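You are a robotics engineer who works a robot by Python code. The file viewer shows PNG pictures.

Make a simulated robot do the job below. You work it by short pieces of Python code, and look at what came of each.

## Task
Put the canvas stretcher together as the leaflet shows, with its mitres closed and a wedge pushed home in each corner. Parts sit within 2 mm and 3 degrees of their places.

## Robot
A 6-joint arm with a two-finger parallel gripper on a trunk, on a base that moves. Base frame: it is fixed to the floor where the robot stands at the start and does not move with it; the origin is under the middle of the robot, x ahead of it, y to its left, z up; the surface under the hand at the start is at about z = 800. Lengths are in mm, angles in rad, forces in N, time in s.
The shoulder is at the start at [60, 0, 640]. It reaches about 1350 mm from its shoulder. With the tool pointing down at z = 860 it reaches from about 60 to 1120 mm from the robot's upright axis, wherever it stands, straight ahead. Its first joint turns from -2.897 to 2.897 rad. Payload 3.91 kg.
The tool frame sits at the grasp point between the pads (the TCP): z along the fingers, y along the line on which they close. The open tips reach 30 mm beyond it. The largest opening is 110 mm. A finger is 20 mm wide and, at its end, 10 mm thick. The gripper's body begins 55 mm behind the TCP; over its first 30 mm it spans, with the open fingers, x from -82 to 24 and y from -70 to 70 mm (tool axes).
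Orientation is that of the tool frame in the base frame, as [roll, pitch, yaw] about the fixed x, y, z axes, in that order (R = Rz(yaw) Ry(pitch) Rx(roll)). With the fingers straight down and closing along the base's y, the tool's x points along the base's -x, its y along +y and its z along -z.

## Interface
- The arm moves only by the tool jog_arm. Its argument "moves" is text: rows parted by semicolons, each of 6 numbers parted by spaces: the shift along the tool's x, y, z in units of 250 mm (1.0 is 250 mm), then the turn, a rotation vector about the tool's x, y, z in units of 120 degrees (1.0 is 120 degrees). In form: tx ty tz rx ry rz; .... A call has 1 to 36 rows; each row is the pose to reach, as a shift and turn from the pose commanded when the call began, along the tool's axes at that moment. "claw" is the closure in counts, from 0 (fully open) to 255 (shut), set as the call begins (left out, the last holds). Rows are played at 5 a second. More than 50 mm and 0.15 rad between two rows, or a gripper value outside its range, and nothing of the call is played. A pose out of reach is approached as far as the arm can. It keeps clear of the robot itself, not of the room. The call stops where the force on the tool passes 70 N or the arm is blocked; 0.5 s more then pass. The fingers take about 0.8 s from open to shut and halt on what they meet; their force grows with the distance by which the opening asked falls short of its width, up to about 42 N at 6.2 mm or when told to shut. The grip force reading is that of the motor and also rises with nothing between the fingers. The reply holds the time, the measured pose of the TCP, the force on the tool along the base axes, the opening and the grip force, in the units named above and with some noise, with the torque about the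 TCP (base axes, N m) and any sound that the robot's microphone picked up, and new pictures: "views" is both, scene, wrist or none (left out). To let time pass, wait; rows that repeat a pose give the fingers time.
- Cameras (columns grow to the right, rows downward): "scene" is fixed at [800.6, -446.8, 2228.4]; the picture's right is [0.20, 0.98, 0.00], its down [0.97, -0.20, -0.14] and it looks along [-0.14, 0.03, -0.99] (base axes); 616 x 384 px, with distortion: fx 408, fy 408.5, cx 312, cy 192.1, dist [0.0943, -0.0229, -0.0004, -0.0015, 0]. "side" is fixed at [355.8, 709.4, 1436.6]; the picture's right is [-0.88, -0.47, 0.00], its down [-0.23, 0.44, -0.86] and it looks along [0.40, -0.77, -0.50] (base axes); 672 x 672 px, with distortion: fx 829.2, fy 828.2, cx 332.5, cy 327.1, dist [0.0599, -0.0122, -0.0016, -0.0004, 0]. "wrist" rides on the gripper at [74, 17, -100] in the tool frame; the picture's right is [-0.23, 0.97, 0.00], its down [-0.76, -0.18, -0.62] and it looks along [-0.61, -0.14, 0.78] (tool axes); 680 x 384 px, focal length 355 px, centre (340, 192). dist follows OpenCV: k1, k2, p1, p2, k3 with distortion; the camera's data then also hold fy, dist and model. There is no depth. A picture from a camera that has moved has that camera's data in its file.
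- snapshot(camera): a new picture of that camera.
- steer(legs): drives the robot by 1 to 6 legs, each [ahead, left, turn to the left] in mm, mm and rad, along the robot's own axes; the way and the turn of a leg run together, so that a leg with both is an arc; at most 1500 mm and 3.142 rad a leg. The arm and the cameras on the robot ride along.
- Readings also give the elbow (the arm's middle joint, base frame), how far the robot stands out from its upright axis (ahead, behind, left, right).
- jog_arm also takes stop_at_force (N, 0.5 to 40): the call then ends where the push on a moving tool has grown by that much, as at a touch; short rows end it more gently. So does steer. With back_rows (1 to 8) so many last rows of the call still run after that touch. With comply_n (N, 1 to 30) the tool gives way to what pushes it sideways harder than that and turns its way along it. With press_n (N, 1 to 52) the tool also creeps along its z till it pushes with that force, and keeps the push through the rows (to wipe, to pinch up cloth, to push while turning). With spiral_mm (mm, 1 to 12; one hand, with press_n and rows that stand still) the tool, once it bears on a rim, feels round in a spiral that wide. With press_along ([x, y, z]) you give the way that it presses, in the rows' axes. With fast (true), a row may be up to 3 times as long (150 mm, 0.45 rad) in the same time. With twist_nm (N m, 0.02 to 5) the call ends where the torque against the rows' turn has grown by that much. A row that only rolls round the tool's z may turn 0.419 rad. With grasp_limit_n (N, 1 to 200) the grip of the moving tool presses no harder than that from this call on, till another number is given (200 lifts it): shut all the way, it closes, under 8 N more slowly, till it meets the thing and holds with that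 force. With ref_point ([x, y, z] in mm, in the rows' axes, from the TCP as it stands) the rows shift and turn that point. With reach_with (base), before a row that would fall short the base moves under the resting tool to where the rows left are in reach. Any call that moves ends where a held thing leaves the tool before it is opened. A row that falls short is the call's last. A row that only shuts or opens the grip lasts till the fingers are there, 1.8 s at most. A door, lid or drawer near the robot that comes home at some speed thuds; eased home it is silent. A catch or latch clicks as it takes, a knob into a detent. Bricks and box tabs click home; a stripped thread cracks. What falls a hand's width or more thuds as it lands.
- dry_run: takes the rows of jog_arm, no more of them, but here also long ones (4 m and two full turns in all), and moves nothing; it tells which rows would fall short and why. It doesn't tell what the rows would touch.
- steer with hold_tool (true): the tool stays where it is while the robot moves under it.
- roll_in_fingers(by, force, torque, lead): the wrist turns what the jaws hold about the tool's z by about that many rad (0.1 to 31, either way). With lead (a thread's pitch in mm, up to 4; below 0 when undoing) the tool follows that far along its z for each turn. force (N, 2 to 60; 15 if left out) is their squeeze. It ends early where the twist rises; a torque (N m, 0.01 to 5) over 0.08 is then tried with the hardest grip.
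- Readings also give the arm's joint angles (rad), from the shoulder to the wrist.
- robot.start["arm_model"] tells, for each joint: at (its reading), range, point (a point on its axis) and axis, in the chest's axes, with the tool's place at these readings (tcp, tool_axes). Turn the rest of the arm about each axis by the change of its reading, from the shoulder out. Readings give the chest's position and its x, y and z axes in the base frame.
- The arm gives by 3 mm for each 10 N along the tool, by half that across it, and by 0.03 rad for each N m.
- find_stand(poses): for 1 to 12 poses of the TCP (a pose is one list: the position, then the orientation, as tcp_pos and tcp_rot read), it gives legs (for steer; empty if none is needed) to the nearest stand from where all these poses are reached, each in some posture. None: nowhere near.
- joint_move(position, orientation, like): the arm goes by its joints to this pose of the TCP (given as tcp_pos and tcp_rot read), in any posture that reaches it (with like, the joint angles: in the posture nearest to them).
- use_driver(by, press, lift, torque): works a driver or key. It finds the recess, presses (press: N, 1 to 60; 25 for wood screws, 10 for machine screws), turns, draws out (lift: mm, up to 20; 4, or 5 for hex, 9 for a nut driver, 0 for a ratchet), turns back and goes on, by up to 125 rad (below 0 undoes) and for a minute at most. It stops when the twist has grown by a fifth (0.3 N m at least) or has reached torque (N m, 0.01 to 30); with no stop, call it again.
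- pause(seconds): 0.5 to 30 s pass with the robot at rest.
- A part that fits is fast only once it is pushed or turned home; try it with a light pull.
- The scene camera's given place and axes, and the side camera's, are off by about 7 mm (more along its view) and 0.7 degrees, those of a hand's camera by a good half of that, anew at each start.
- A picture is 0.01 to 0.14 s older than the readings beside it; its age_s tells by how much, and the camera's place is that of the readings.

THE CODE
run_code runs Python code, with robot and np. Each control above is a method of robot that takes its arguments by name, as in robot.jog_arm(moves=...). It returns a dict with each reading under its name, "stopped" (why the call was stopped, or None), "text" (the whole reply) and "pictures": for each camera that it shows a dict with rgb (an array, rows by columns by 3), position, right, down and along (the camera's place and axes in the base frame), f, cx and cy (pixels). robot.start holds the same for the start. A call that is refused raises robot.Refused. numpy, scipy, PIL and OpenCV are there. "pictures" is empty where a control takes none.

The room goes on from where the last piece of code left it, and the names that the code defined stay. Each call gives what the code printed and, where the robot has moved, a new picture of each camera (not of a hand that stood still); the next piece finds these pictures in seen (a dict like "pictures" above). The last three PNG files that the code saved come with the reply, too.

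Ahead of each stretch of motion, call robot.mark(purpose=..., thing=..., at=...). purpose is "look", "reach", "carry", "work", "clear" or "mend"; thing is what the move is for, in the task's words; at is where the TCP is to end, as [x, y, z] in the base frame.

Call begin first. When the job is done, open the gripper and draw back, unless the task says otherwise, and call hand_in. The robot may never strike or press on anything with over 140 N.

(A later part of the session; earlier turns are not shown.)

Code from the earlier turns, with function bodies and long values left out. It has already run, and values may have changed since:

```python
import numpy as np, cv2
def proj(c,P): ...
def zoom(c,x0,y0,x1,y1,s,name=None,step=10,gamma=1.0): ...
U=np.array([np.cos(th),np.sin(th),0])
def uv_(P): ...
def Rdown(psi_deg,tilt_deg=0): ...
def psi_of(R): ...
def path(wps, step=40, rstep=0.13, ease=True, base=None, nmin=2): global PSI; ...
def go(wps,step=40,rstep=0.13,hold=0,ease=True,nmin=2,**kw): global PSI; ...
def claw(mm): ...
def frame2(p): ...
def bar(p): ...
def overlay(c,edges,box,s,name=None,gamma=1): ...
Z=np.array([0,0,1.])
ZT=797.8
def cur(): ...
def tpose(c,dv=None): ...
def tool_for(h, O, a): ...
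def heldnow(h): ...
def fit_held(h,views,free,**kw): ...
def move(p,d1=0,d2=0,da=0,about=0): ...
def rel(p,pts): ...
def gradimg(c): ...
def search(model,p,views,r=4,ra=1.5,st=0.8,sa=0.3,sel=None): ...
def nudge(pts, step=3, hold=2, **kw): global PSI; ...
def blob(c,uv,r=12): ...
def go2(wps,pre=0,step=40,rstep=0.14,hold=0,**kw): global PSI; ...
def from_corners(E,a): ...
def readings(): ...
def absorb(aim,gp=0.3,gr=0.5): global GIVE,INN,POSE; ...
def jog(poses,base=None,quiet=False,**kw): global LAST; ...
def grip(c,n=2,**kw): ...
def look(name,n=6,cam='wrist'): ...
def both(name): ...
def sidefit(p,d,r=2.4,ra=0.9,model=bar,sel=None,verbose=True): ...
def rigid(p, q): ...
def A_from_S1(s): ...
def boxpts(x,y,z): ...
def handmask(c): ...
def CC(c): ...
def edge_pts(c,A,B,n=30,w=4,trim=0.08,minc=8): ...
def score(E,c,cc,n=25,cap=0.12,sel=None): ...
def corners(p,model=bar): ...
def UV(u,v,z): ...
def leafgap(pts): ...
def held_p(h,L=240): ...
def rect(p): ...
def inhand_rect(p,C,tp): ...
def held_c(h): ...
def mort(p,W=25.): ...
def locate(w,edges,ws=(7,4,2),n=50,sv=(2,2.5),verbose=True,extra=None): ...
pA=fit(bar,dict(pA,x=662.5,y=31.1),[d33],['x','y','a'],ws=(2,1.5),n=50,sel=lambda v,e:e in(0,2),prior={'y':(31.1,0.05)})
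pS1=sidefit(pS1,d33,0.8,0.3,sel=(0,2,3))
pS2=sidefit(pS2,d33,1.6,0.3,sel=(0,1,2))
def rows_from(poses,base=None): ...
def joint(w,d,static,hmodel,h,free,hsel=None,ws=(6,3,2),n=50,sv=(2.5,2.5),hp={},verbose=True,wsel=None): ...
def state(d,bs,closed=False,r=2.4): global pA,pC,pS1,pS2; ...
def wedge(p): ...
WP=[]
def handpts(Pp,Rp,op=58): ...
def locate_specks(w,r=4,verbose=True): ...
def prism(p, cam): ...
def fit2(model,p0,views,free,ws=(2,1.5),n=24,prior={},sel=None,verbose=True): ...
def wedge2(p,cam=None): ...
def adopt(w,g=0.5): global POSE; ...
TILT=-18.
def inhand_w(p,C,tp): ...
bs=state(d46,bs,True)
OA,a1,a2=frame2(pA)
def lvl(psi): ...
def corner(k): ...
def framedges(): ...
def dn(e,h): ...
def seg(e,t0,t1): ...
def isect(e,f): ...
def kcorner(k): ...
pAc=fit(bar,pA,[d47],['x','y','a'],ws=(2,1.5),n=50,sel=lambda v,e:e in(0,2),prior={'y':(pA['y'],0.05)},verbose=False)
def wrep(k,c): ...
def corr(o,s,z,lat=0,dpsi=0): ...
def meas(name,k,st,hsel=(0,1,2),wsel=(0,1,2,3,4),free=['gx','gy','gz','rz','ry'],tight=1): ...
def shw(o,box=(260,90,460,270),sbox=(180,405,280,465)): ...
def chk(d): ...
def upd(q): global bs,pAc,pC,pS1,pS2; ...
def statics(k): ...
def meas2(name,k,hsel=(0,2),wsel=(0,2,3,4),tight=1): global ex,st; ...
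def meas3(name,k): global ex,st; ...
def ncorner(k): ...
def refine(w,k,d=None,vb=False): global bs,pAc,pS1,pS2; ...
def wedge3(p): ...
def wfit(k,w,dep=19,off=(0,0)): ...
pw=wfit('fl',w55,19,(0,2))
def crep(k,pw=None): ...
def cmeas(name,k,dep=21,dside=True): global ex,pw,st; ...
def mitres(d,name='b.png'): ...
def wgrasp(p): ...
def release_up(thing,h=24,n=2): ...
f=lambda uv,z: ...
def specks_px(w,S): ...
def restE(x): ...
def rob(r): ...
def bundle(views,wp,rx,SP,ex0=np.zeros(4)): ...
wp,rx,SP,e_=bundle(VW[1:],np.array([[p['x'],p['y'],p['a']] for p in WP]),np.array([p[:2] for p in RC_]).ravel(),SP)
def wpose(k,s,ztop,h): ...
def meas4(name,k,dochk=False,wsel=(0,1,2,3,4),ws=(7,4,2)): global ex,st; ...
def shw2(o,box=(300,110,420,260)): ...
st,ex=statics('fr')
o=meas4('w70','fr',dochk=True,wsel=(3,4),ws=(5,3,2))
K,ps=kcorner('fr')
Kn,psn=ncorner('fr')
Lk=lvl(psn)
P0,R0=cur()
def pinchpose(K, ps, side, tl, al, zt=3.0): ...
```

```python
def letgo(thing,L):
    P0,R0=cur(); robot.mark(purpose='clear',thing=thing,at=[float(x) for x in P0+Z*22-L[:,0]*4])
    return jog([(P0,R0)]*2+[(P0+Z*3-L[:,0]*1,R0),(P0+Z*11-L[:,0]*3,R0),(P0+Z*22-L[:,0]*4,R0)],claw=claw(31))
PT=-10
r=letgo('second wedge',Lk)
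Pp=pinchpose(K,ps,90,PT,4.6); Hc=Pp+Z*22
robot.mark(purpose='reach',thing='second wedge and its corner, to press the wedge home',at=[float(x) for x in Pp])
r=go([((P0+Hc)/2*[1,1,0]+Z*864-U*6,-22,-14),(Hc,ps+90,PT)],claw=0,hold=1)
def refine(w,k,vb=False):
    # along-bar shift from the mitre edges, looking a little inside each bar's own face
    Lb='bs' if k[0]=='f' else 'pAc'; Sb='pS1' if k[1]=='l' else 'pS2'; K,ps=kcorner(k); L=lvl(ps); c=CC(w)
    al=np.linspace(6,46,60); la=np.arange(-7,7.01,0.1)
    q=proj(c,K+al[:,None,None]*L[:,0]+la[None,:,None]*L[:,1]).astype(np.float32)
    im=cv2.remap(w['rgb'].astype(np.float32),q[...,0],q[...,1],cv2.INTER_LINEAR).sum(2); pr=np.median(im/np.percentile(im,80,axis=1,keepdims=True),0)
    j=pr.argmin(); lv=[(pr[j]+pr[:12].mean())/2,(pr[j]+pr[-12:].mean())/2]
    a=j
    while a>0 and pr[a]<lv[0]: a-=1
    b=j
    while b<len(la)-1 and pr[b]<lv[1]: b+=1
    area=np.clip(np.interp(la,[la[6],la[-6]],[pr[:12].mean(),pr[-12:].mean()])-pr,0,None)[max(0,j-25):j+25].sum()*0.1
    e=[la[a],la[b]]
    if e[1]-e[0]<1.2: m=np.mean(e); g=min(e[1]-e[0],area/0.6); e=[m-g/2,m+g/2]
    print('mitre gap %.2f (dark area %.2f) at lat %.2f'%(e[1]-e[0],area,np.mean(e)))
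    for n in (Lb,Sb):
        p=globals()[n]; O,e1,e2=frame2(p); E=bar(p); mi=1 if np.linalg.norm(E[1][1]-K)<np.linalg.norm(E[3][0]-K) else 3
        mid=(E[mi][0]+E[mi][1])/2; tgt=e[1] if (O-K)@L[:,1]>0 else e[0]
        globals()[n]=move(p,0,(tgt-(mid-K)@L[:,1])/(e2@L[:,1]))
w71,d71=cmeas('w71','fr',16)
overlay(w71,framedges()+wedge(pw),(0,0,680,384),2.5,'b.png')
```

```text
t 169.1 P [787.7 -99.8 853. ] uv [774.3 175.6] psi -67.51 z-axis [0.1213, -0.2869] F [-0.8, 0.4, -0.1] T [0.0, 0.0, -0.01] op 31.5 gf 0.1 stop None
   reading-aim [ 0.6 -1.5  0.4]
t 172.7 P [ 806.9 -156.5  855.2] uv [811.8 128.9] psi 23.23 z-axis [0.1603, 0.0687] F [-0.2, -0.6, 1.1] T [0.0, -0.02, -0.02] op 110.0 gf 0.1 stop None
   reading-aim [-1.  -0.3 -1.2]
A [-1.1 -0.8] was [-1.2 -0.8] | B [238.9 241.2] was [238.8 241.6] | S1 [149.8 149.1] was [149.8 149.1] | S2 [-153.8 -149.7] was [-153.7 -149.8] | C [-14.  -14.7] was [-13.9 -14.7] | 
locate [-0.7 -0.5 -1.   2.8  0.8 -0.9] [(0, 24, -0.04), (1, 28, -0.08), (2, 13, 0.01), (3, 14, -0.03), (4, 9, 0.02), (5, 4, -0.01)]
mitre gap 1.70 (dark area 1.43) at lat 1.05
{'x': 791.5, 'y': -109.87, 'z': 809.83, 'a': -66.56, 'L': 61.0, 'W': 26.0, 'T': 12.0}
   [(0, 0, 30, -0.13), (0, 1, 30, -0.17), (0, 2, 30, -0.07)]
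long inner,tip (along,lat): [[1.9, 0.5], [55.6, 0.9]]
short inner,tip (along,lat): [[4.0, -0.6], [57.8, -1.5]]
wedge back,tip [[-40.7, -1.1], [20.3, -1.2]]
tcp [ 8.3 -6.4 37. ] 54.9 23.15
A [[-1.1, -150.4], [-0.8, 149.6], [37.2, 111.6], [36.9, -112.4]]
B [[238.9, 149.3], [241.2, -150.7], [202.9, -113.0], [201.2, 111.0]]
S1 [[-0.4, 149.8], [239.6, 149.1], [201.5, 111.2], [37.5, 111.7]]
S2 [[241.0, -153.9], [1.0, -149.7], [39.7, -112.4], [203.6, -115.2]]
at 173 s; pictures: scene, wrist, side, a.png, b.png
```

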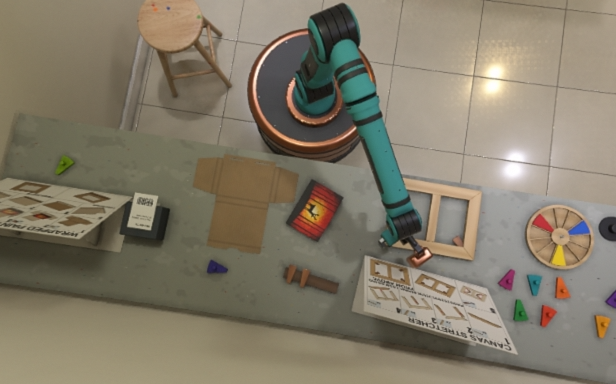

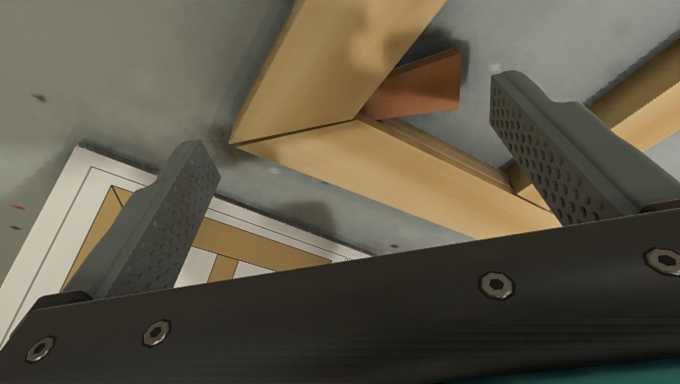

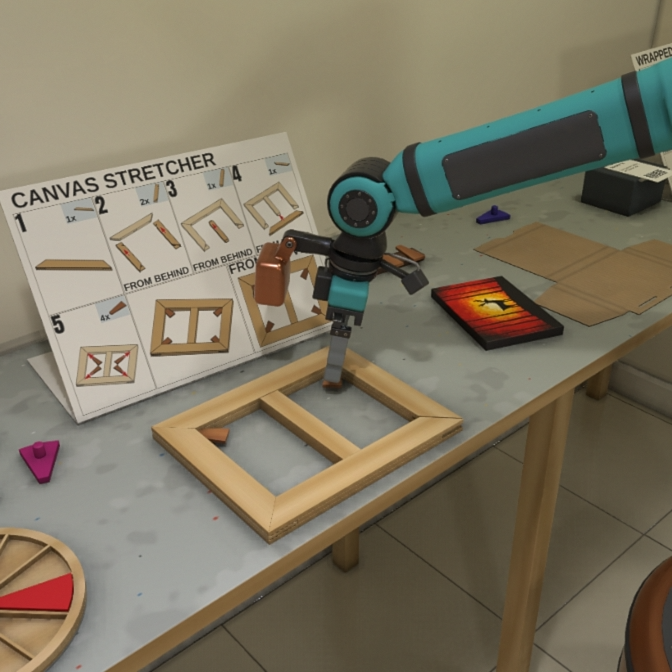

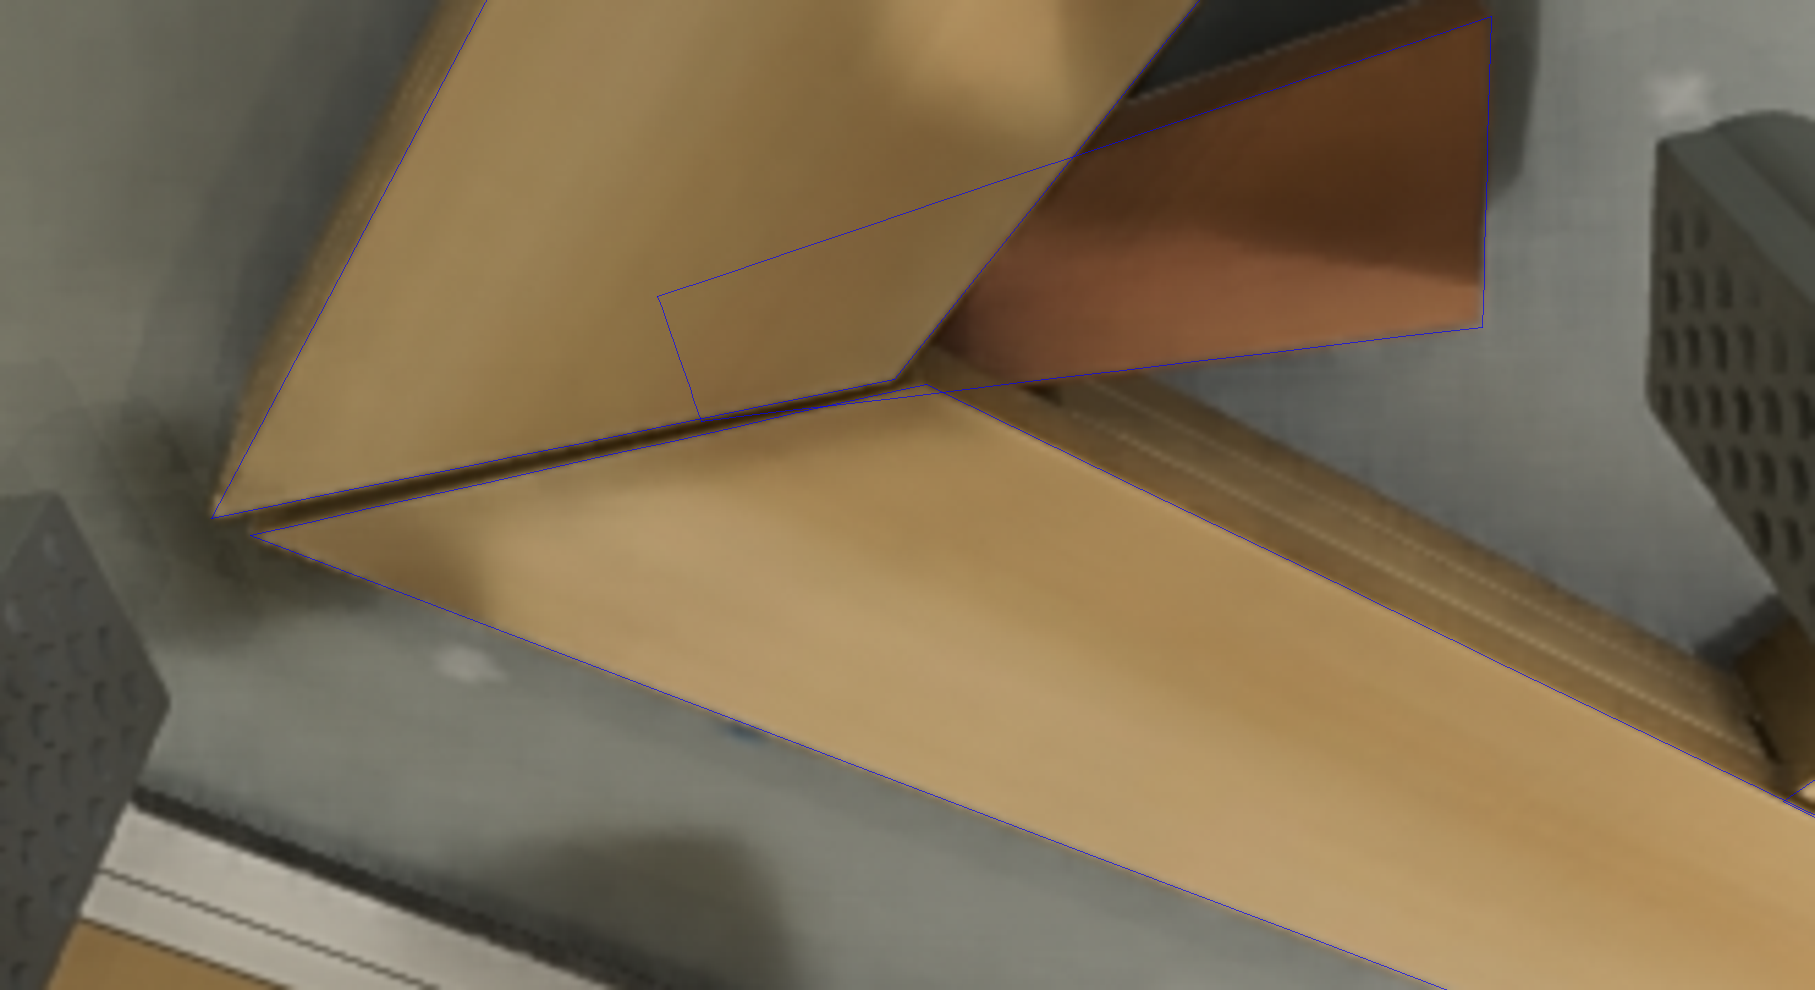

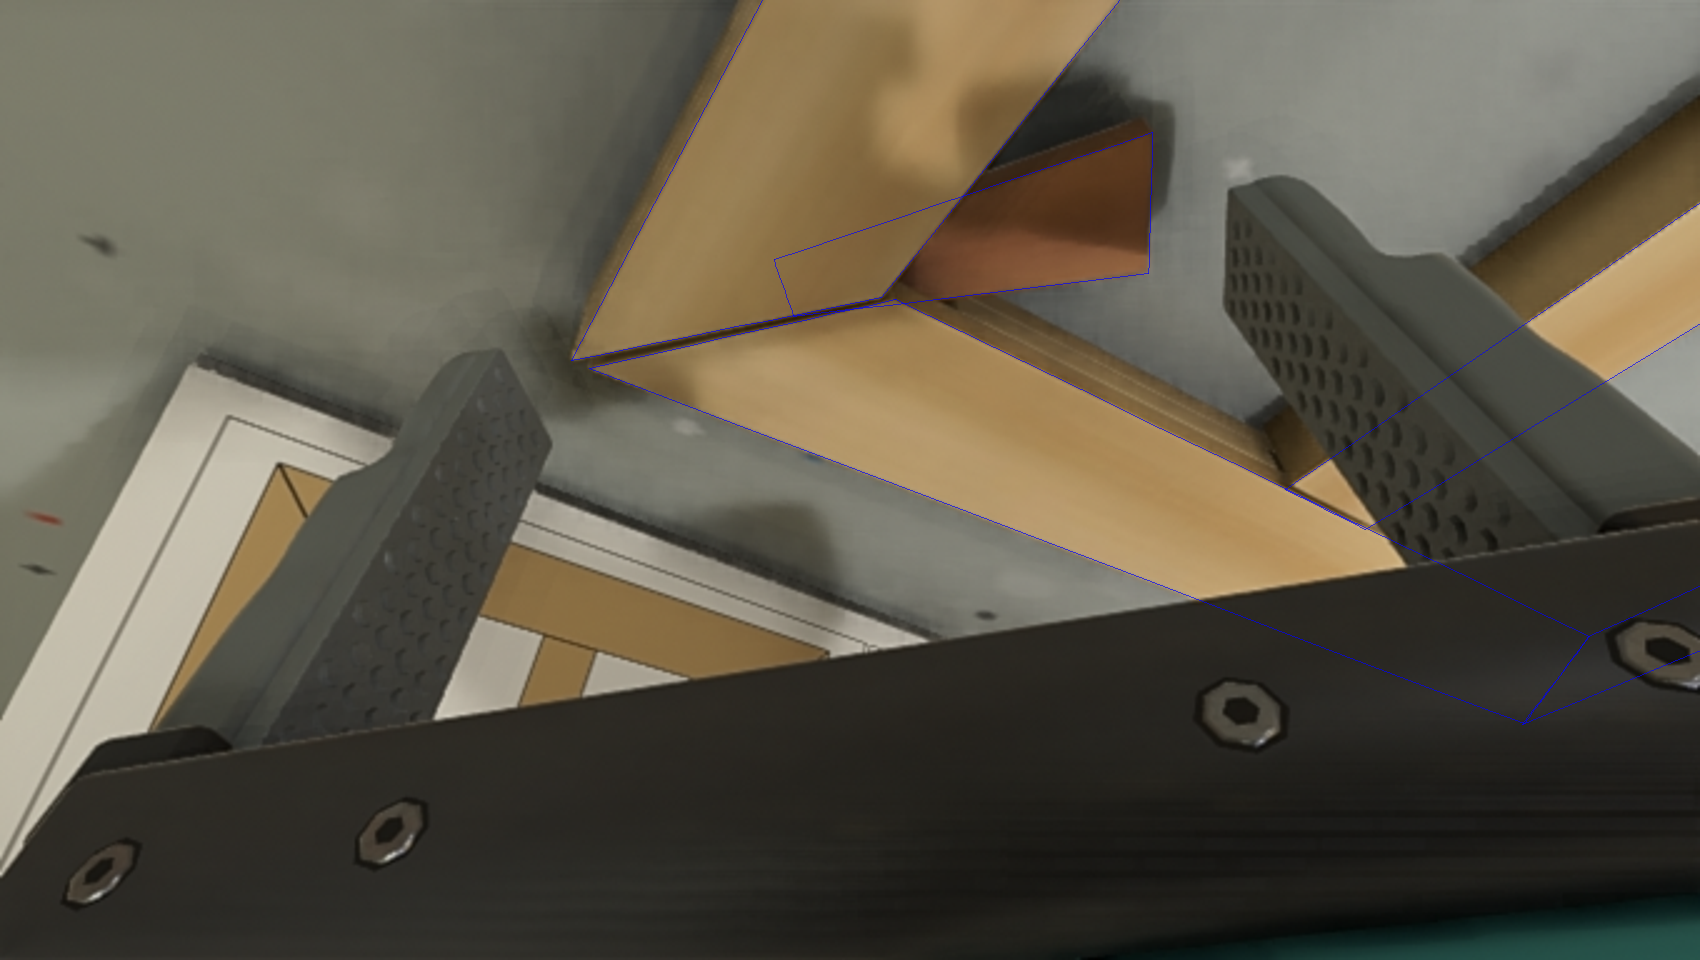

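```python
adopt(w71,0.6)
P,R=tpose(w71)
D=Lk@[1.0,0.7,0]; D[2]=ZT+33.6-P[2]
r=nudge([(D*[1,1,0.25],-0.4),(D*[1,1,0.85],-0.4),(D,-0.4)],step=8,hold=1)
w72=look('w72'); locate(w72,st,ws=(8,4,2)); P,R=tpose(w72); tc=(P-Kn)@Lk; print('tcp',tc.round(1),P[2]-ZT,psi_of(R))
if 7.5<tc[0]<11.5 and 32<P[2]-ZT<35.5:
    adopt(w72,0.7)
    robot.mark(purpose='work',thing='press the second wedge home',at=[float(x) for x in cur()[0]])
    r=grip(255,3,grasp_limit_n=15)
    w73,d73=cmeas('w73','fr',21.6)
```

```text
t 173.9 P [ 809.2 -158.2  834.6] uv [814.5 128.1] psi 22.74 z-axis [0.1605, 0.0683] F [0.3, -0.5, 0.5] T [0.03, -0.01, 0.0] op 110.0 gf 0.1 stop None
   reading-aim [ 2.8 -1.4  2.2]
locate [-0.1 -0.3  0.3  0.6  1.  -1.8] [(0, 17, -0.02), (1, 23, -0.03), (2, 14, 0.02), (3, 16, -0.05)]
tcp [11.  -4.4 17.8] 35.67628045106687 22.633881020062482
at 174 s; pictures: scene, wrist, side
```

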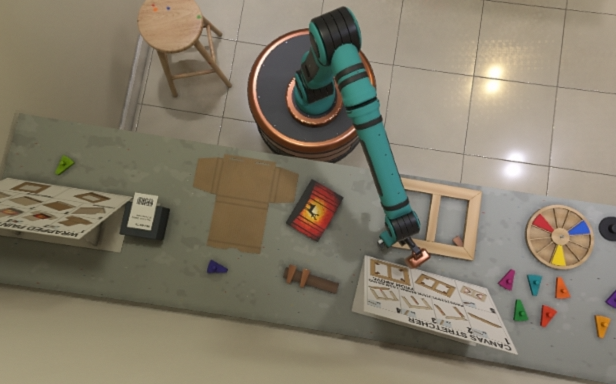

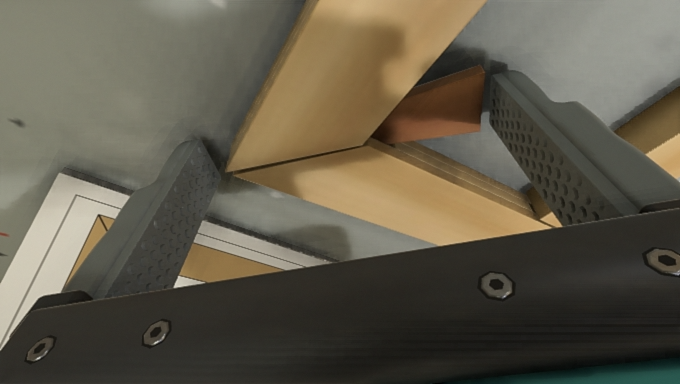

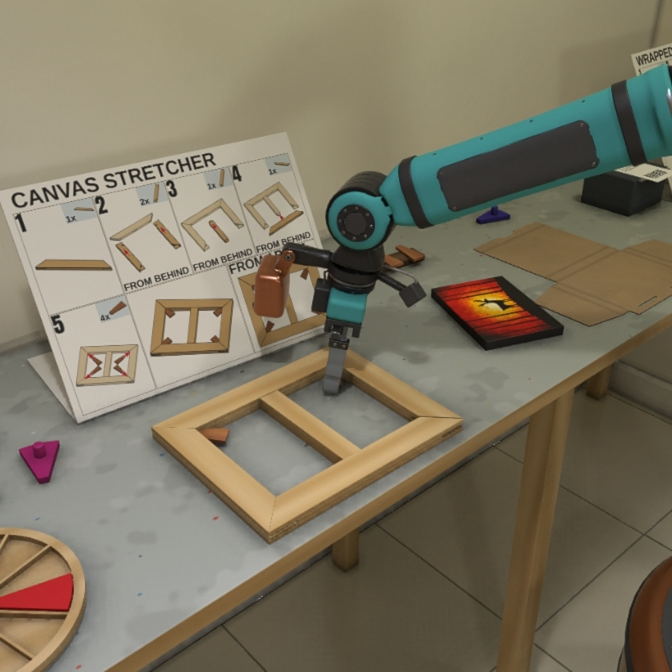

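```python
adopt(w72,0.7)
robot.mark(purpose='work',thing='press the second wedge home',at=[float(x) for x in cur()[0]])
r=grip(255,2,grasp_limit_n=15)
w73,d73=cmeas('w73','fr',21.6)
```

```text
t 179.2 P [ 809.  -158.5  834.8] uv [814.4 127.8] psi 22.68 z-axis [0.1611, 0.0664] F [0.2, -0.3, 0.6] T [0.04, 0.02, 0.04] op 92.6 gf 12.8 stop None
   > mean force: [0.21, -0.14, 0.39]
   reading-aim [-0.3  0.1  0.1]
A [-1.1 -0.8] was [-1.1 -0.8] | B [238.9 241.1] was [238.9 241.2] | S1 [149.8 149.1] was [149.8 149.1] | S2 [-153.4 -150.8] was [-153.9 -149.7] | C [-14.  -14.7] was [-14.  -14.7] | 
locate [-0.5  0.1 -0.5  0.9 -0.6 -0.8] [(0, 16, 0.06), (1, 17, 0.01), (2, 14, -0.18), (3, 17, -0.12), (4, 6, 0.05)]
mitre gap 1.90 (dark area 1.69) at lat 0.75
{'x': 798.28, 'y': -128.7, 'z': 809.83, 'a': -67.32, 'L': 61.0, 'W': 26.0, 'T': 12.0}
   [(0, 0, 9, 0.04), (0, 1, 23, 0.04)]
long inner,tip (along,lat): [[1.8, 0.5], [55.5, 0.9]]
short inner,tip (along,lat): [[3.3, -0.9], [57.1, -1.5]]
wedge back,tip [[-20.7, -2.4], [40.3, -3.3]]
tcp [10.5 -4.8 17.2] 35.1 22.63
A [[-1.1, -150.4], [-0.8, 149.6], [37.1, 111.6], [36.9, -112.4]]
B [[238.9, 149.4], [241.1, -150.6], [202.8, -112.9], [201.2, 111.1]]
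S1 [[-0.4, 149.8], [239.6, 149.1], [201.5, 111.2], [37.5, 111.7]]
S2 [[240.5, -153.4], [0.5, -150.8], [38.9, -113.2], [202.9, -115.0]]
at 181 s; pictures: scene, wrist, side, a.png
```

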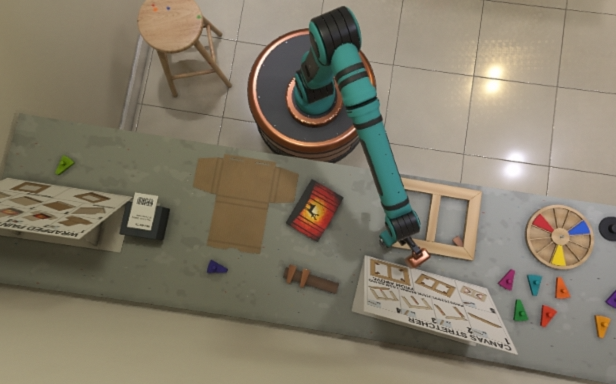

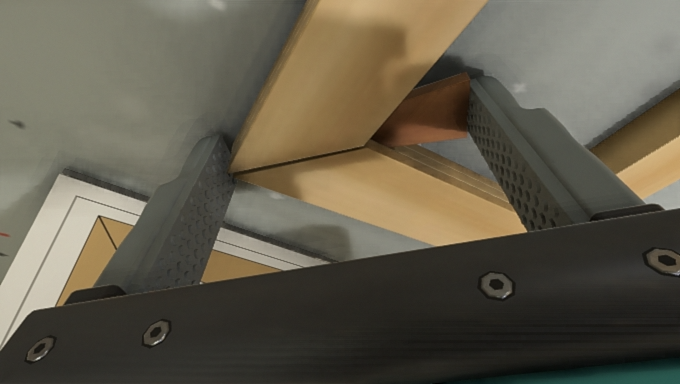

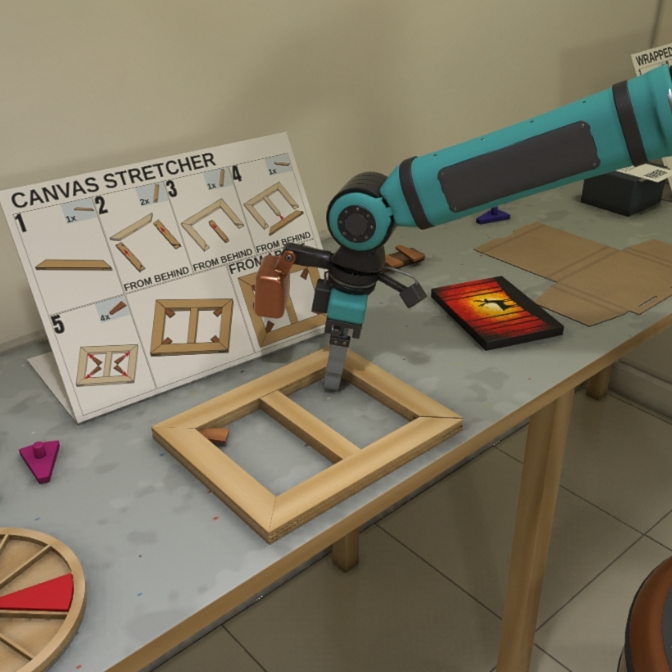

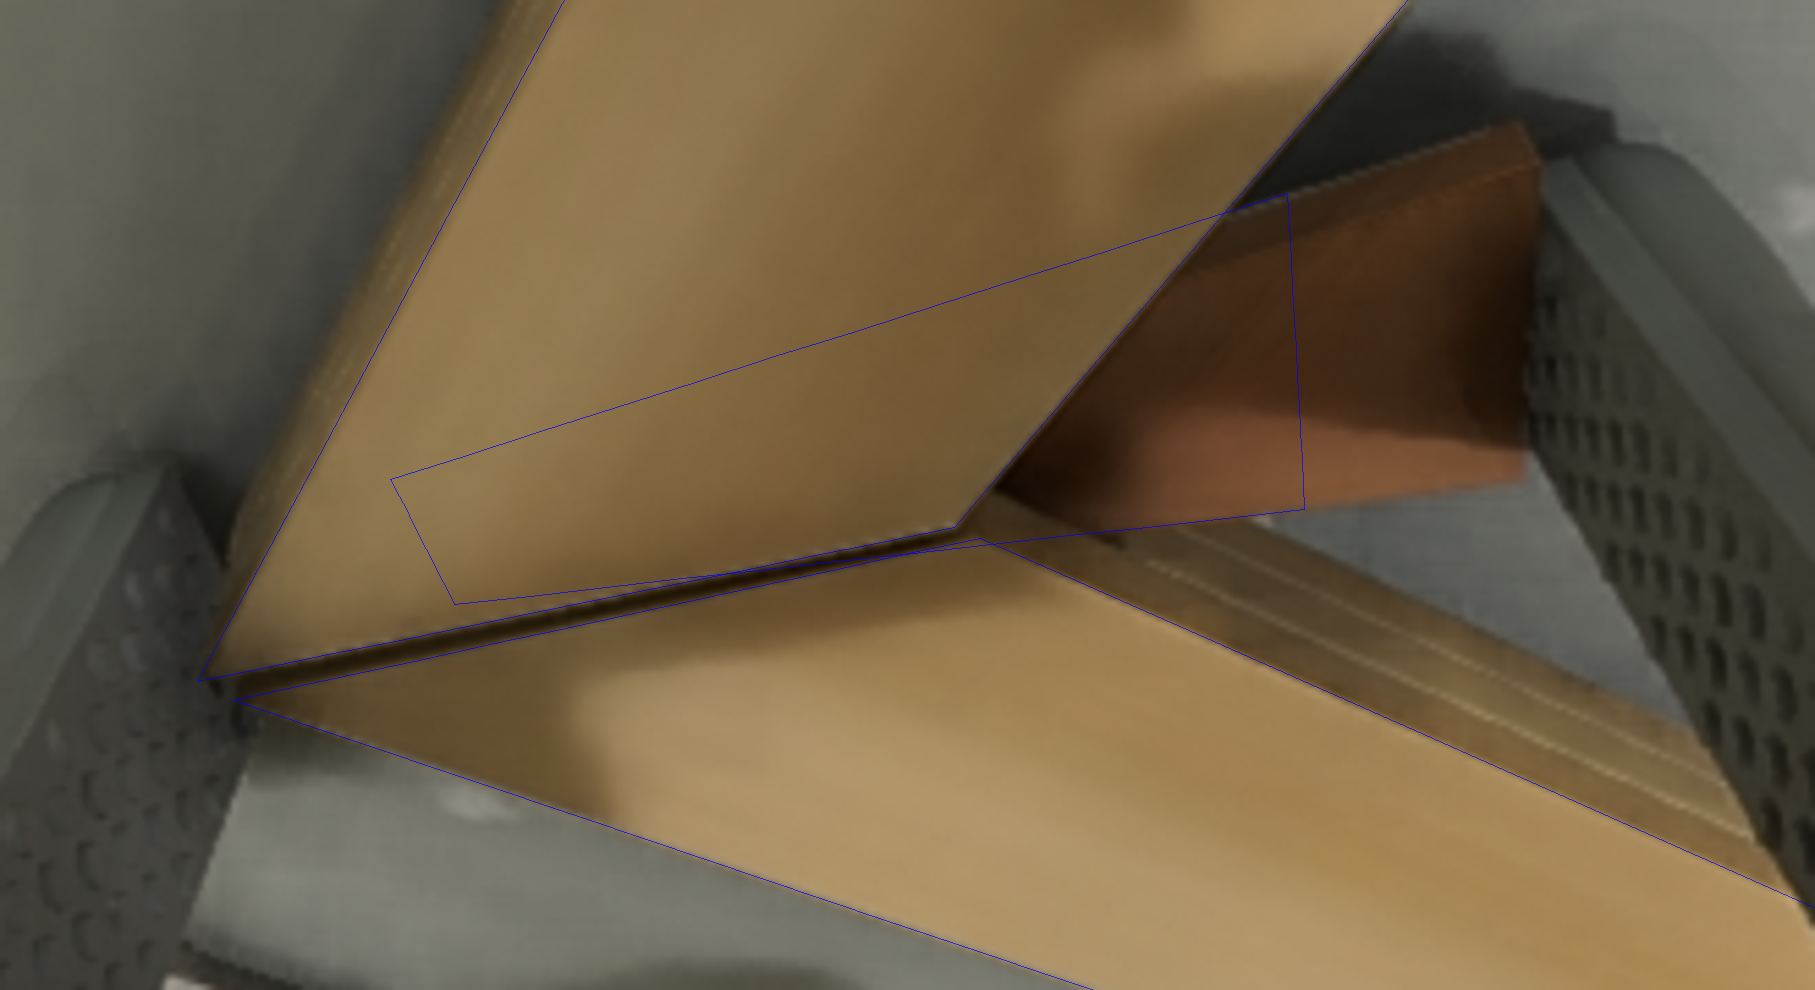

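```python
adopt(w73,0.7)
robot.mark(purpose='work',thing='close the far right mitre',at=[float(x) for x in cur()[0]-a1*1.8+a2*2.6])
r=nudge([(a1*0.4+a2*3.0-Lk[:,1]*0.45,0.55)],step=1.3,hold=2)
w74,d74=cmeas('w74','fr',21.6)
```

```text
t 182.6 P [ 810.2 -156.   834.4] uv [814.7 130.5] psi 23.22 z-axis [0.1611, 0.067] F [-2.0, -1.4, 3.3] T [0.02, 0.01, 0.04] op 92.6 gf 12.6 stop None
   > mean force: [-1.14, -1.37, 1.91]
   reading-aim [ 1.5 -0.2 -0.3]
A [-1.1 -0.8] was [-1.1 -0.8] | B [239.2 241.6] was [238.9 241.1] | S1 [149.7 149.7] was [149.8 149.1] | S2 [-150.2 -151.7] was [-153.4 -150.8] | C [-13.9 -14.4] was [-14.  -14.7] | 
locate [ 0.1  0.2 -0.6  0.8  0.4 -0.7] [(0, 17, -0.02), (1, 18, -0.0), (2, 13, -0.05), (3, 16, -0.06), (4, 6, 0.02)]
mitre gap 1.10 (dark area 0.85) at lat 0.15
{'x': 799.61, 'y': -126.43, 'z': 809.83, 'a': -65.48, 'L': 61.0, 'W': 26.0, 'T': 12.0}
   [(0, 0, 5, -0.01), (0, 1, 23, -0.02)]
long inner,tip (along,lat): [[1.1, 1.8], [54.8, 2.2]]
short inner,tip (along,lat): [[1.4, 0.8], [55.1, 1.1]]
wedge back,tip [[-22.3, -0.2], [38.7, 0.8]]
tcp [ 9.  -2.3 17.2] 35.1 23.17
A [[-1.1, -150.4], [-0.8, 149.6], [37.2, 111.6], [36.9, -112.4]]
B [[239.2, 150.8], [241.6, -149.2], [203.3, -111.5], [201.5, 112.5]]
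S1 [[-0.5, 149.7], [239.5, 149.7], [201.5, 111.7], [37.5, 111.7]]
S2 [[241.0, -150.2], [1.0, -151.7], [38.7, -113.5], [202.7, -112.4]]
at 185 s; pictures: scene, wrist, side, a.png
```

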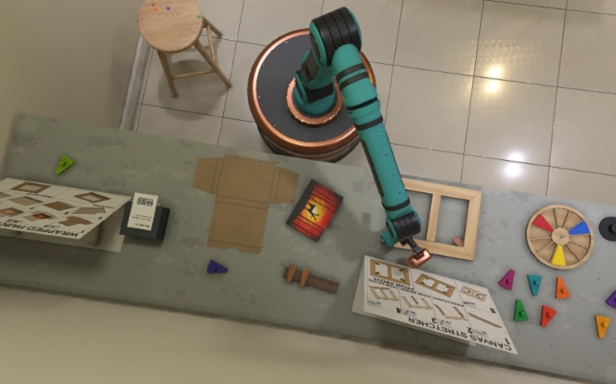

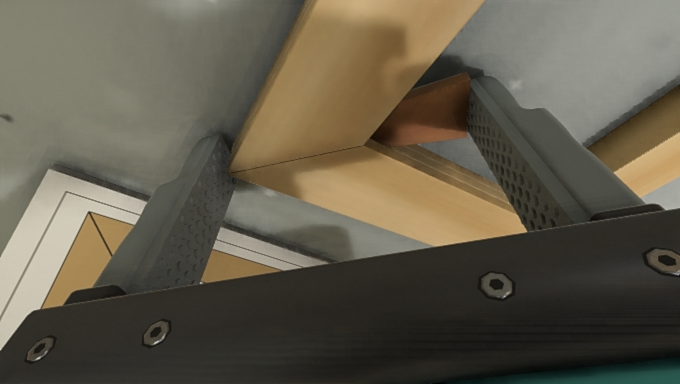

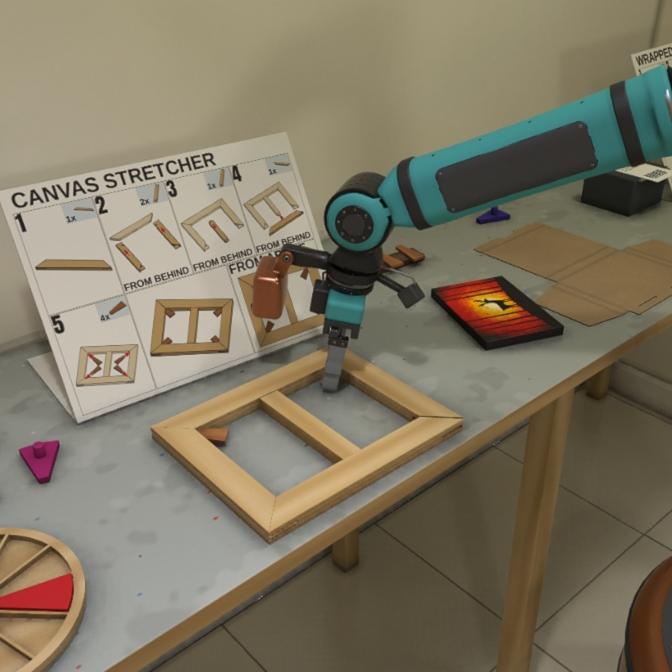

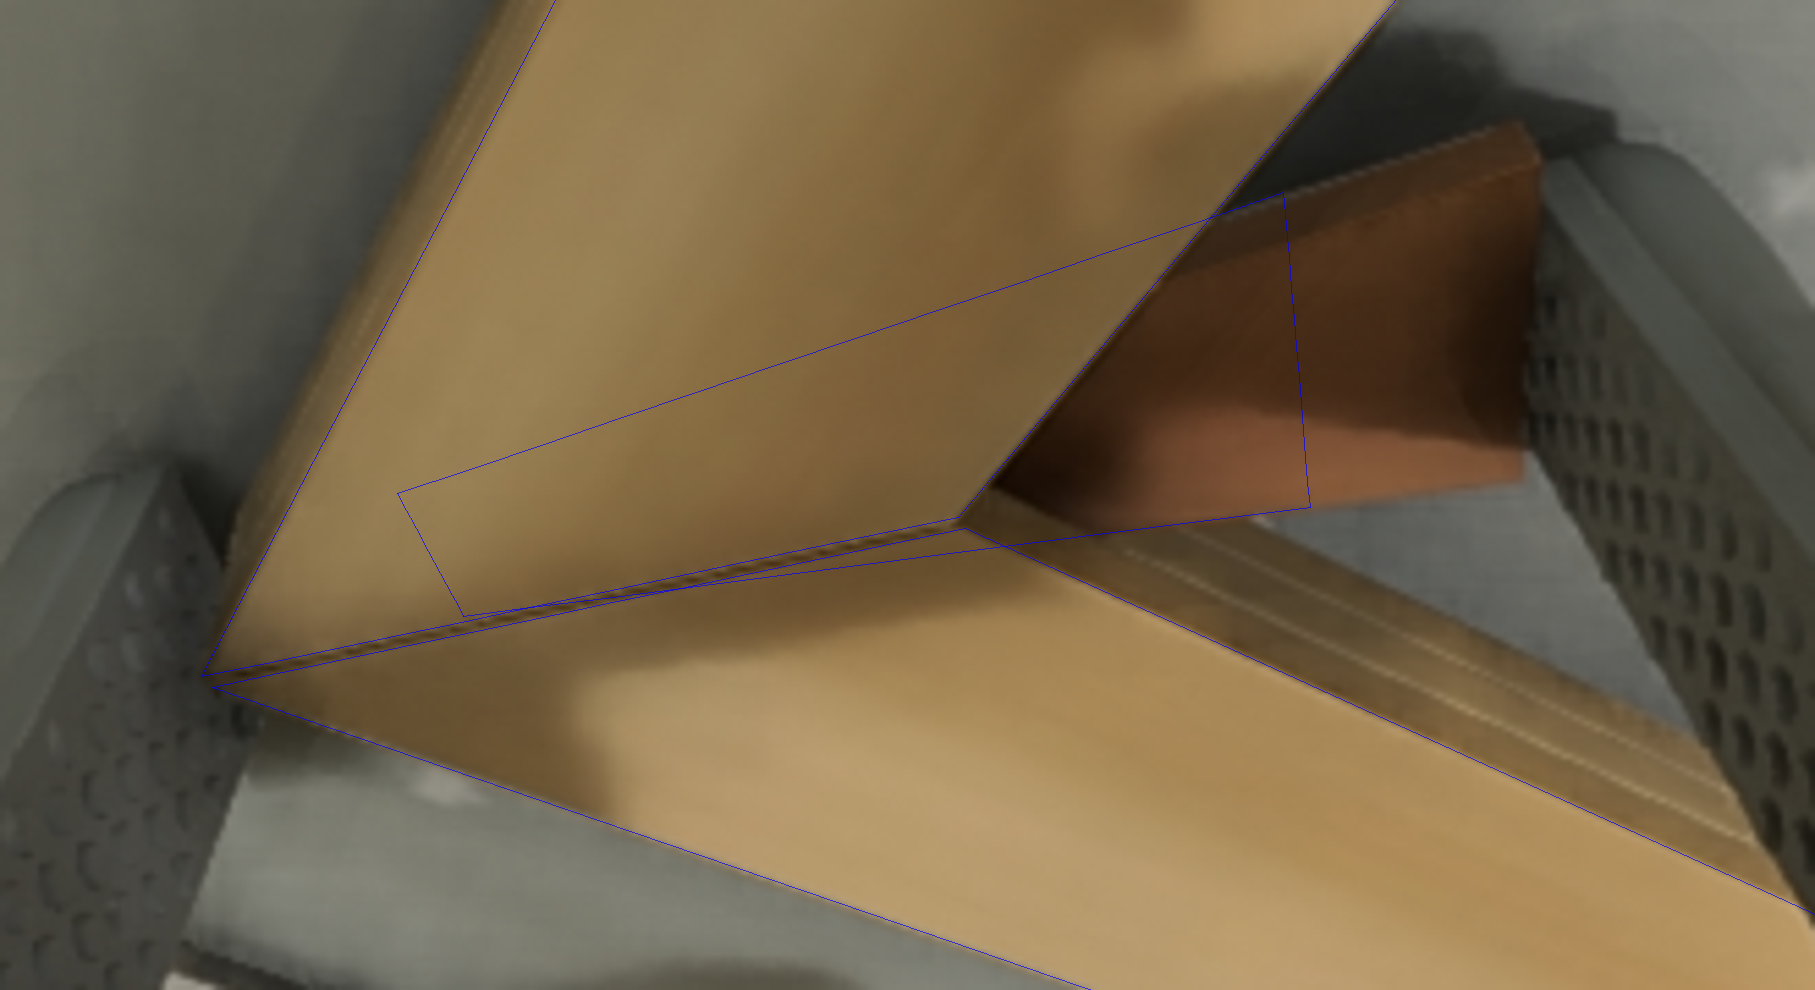

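```python
adopt(w74,0.7)
r=nudge([(-a1*2.9-a2*0.1+Lk[:,1]*0.27+Z*0.3,-0.4)],step=1.2,hold=3)
def cmeas(name,k,dside=True):
    global st,ex
    w,d=both(name)
    if dside: upd(chk(d))
    st,ex=statics(k); locate(w,st,ws=(8,4,2)); refine(w,k); crep(k)
    Kn,ps=ncorner(k); P,R=tpose(w); print('tcp',((P-Kn)@lvl(ps)).round(1),round(P[2]-ZT,1),round(psi_of(R),2))
    for n,p in (('A',pAc),('B',bs),('S1',pS1),('S2',pS2)): print(n,rel(pA,corners(p))[:,:2].round(1).tolist())
    zoom(w,190,50,520,230,5,'a.png',0,0.8); mitres(d); return w,d
w75,d75=cmeas('w75','fr')
```

```text
t 188.1 P [ 807.8 -154.4  834.4] uv [811.9 131.2] psi 23.03 z-axis [0.1614, 0.0661] F [1.3, -1.5, 0.2] T [0.03, 0.0, 0.03] op 92.6 gf 12.5 stop None
   > mean force: [0.81, -0.72, 0.92]
   reading-aim [0.1 1.3 0.6]
A [-2.  -0.8] was [-1.1 -0.8] | B [239.6 237.8] was [239.2 241.6] | S1 [149.9 150.8] was [149.7 149.7] | S2 [-149.1 -149.7] was [-150.2 -151.7] | C [-13.9 -13.2] was [-13.9 -14.4] | 
locate [-0.4  0.7 -0.   1.1  0.2  1.1] [(0, 16, -0.07), (1, 18, -0.02), (2, 13, -0.05), (3, 18, -0.05), (4, 6, 0.07)]
mitre gap 2.40 (dark area 0.90) at lat -0.30
long inner,tip (along,lat): [[-2.4, 0.8], [51.3, 0.5]]
short inner,tip (along,lat): [[-3.0, -1.9], [50.7, -1.7]]
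tcp [ 5.8 -4.  17.3] 35.2 23.09
A [[-2.0, -150.5], [-0.8, 149.5], [37.0, 111.3], [36.2, -112.7]]
B [[239.6, 152.0], [237.8, -148.0], [200.0, -109.8], [201.3, 114.2]]
S1 [[-0.8, 149.9], [239.2, 150.8], [201.4, 112.7], [37.4, 112.0]]
S2 [[235.9, -149.1], [-4.1, -149.8], [33.8, -111.7], [197.8, -111.2]]
at 190 s; pictures: scene, wrist, side, a.png, b.png
```

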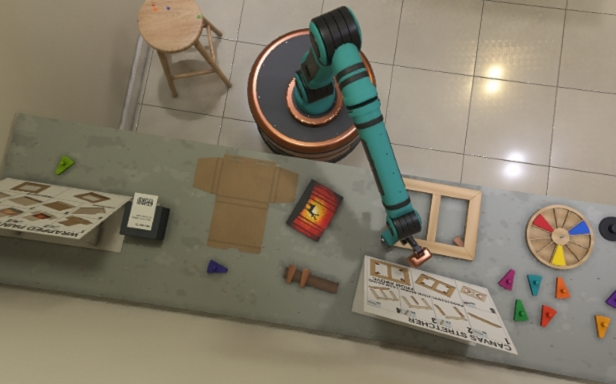

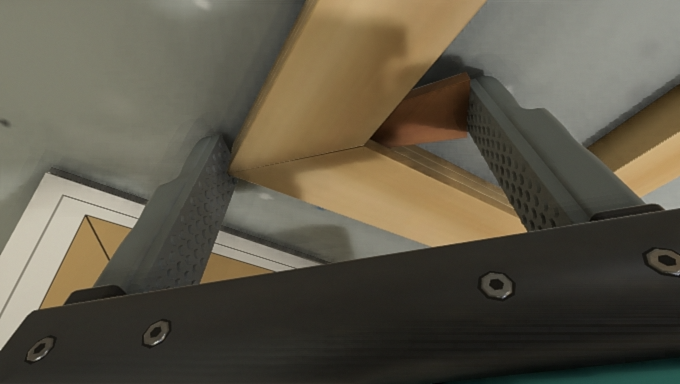

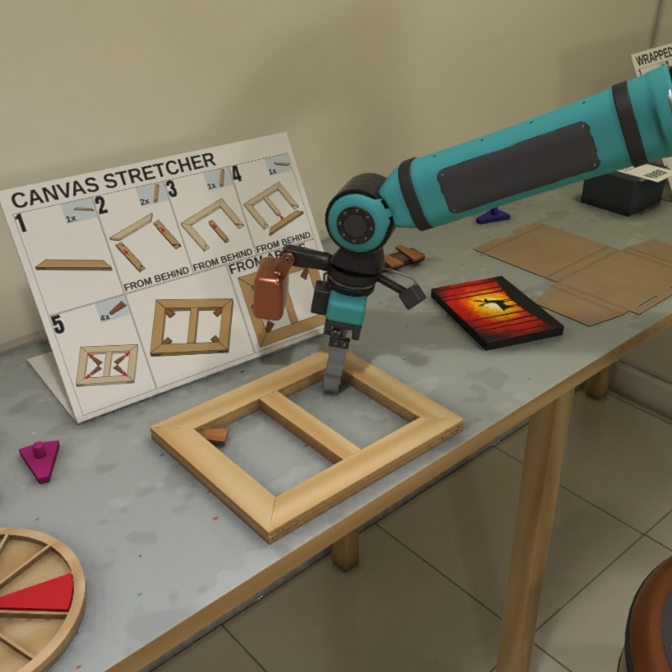

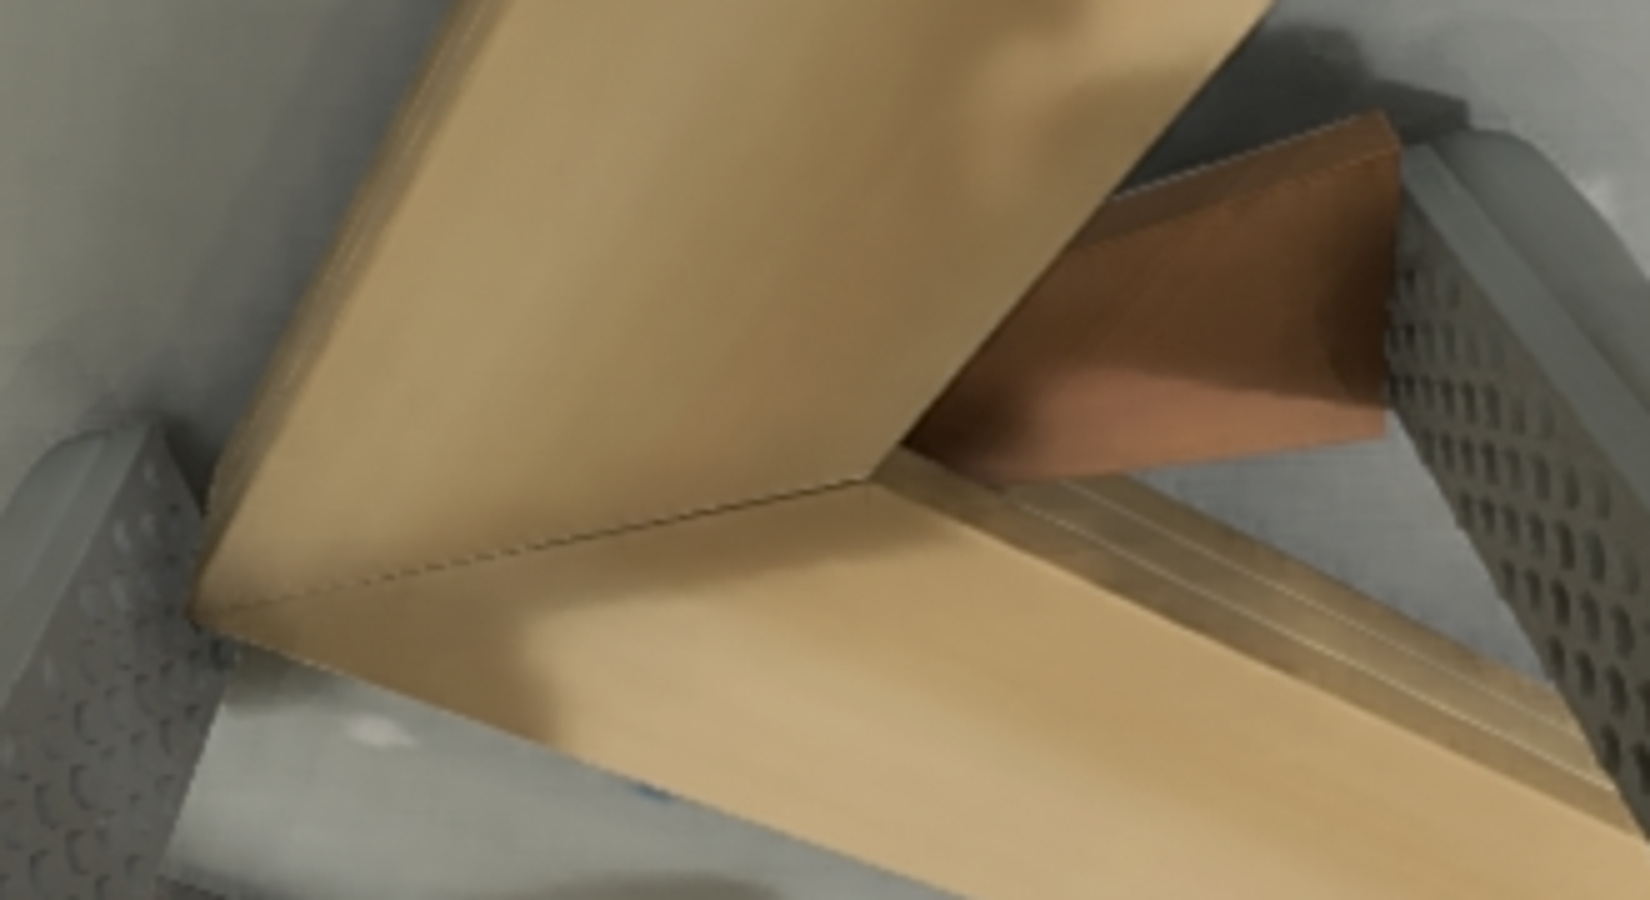

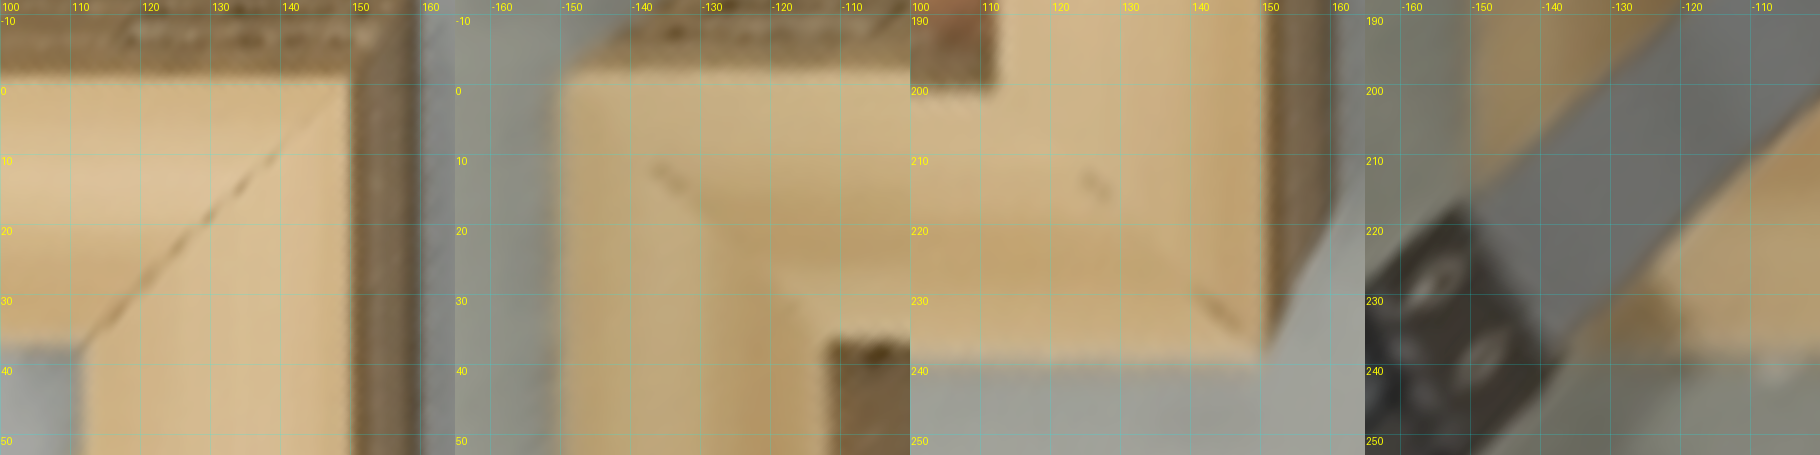

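```python
def snapbars():
    global pAc,bs,pS1,pS2
    for n,nb in (('pAc',('pS1','pS2')),('bs',('pS1','pS2')),('pS1',('pAc','bs')),('pS2',('pAc','bs'))):
        p=globals()[n]; O,e1,e2=frame2(p); m=np.mean([isect(bar(p)[0],bar(globals()[q])[0]) for q in nb],0); globals()[n]=move(p,0,(m-O)@e2)
snapbars(); adopt(w75,0.7)
G=wgrasp(WP[2]); Hh=G+Z*33
P0,R0=cur()
wps=[(UV(795,60,882),8,-14),(UV(850,-85,890),-18,TILT),(Hh,WP[2]['a'],TILT)]
poses,_=path(wps,base=(P0+Z*24,R0))
gaps=[int(leafgap(handpts(P,R,80))) for P,R in poses]; print(gaps,np.round(uv_(G)))
assert min(gaps)>20
r=release_up('second wedge, pressed home')
robot.mark(purpose='reach',thing='third wedge',at=[float(x) for x in G])
r=go(wps,claw=claw(52),hold=1)
w76,d76=both('w76')
upd(chk(d76)); snapbars(); mitres(d76)
locate(w76,sum([wedge2(p) for p in WP[2:]],[])+restE(rx)[:3],ws=(8,4,2),sv=(2,1.2))
print(tpose(w76)[0],cur()[0],Hh)
overlay(w76,sum([wedge2(p) for p in WP[2:]],[])+restE(rx)[:3],(0,0,680,384),2.5,'a.png')
```

```text
[68, 80, 74, 60, 54, 49, 68, 84, 95, 101, 105] [ 964. -153.  839.]
t 192.2 P [ 807.6 -154.   858.5] uv [811.5 131.5] psi 23.17 z-axis [0.1608, 0.0656] F [0.6, 0.1, 0.7] T [0.0, 0.0, 0.02] op 109.6 gf 0.0 stop None
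   reading-aim [ 0.2 -0.5  0.3]
t 195.8 P [ 852.  -474.   871.2] uv [ 962.7 -154. ] psi -28.11 z-axis [0.2722, -0.1421] F [-0.5, 0.0, -0.2] T [-0.01, 0.01, 0.0] op 52.1 gf 0.1 stop None
   reading-aim [-2.7 -0.5 -1.4]
A [-2.  -0.8] was [-2.  -0.8] | B [239.6 237.7] was [239.6 237.8] | S1 [149.9 150.8] was [149.9 150.8] | S2 [-149.  -149.8] was [-149.1 -149.8] | C [-13.9 -13.2] was [-13.9 -13.2] | 
locate [-2.2 -0.3 -1.2  2.6 -2.4  0.9] [(0, 50, 0.1), (1, 50, -0.12), (2, 50, 0.14), (3, 50, 0.04), (4, 12, -0.06), (5, 28, -0.09), (6, 18, 0.27), (7, 50, 0.06), (8, 50, 0.04), (9, 28, -0.35), (10, 20, -0.38)]
[ 849.8 -474.2  869.9] [ 852.  -474.   871.2] [ 853.3 -473.7  871.9]
at 196 s; pictures: scene, wrist, side, b.png, a.png
```

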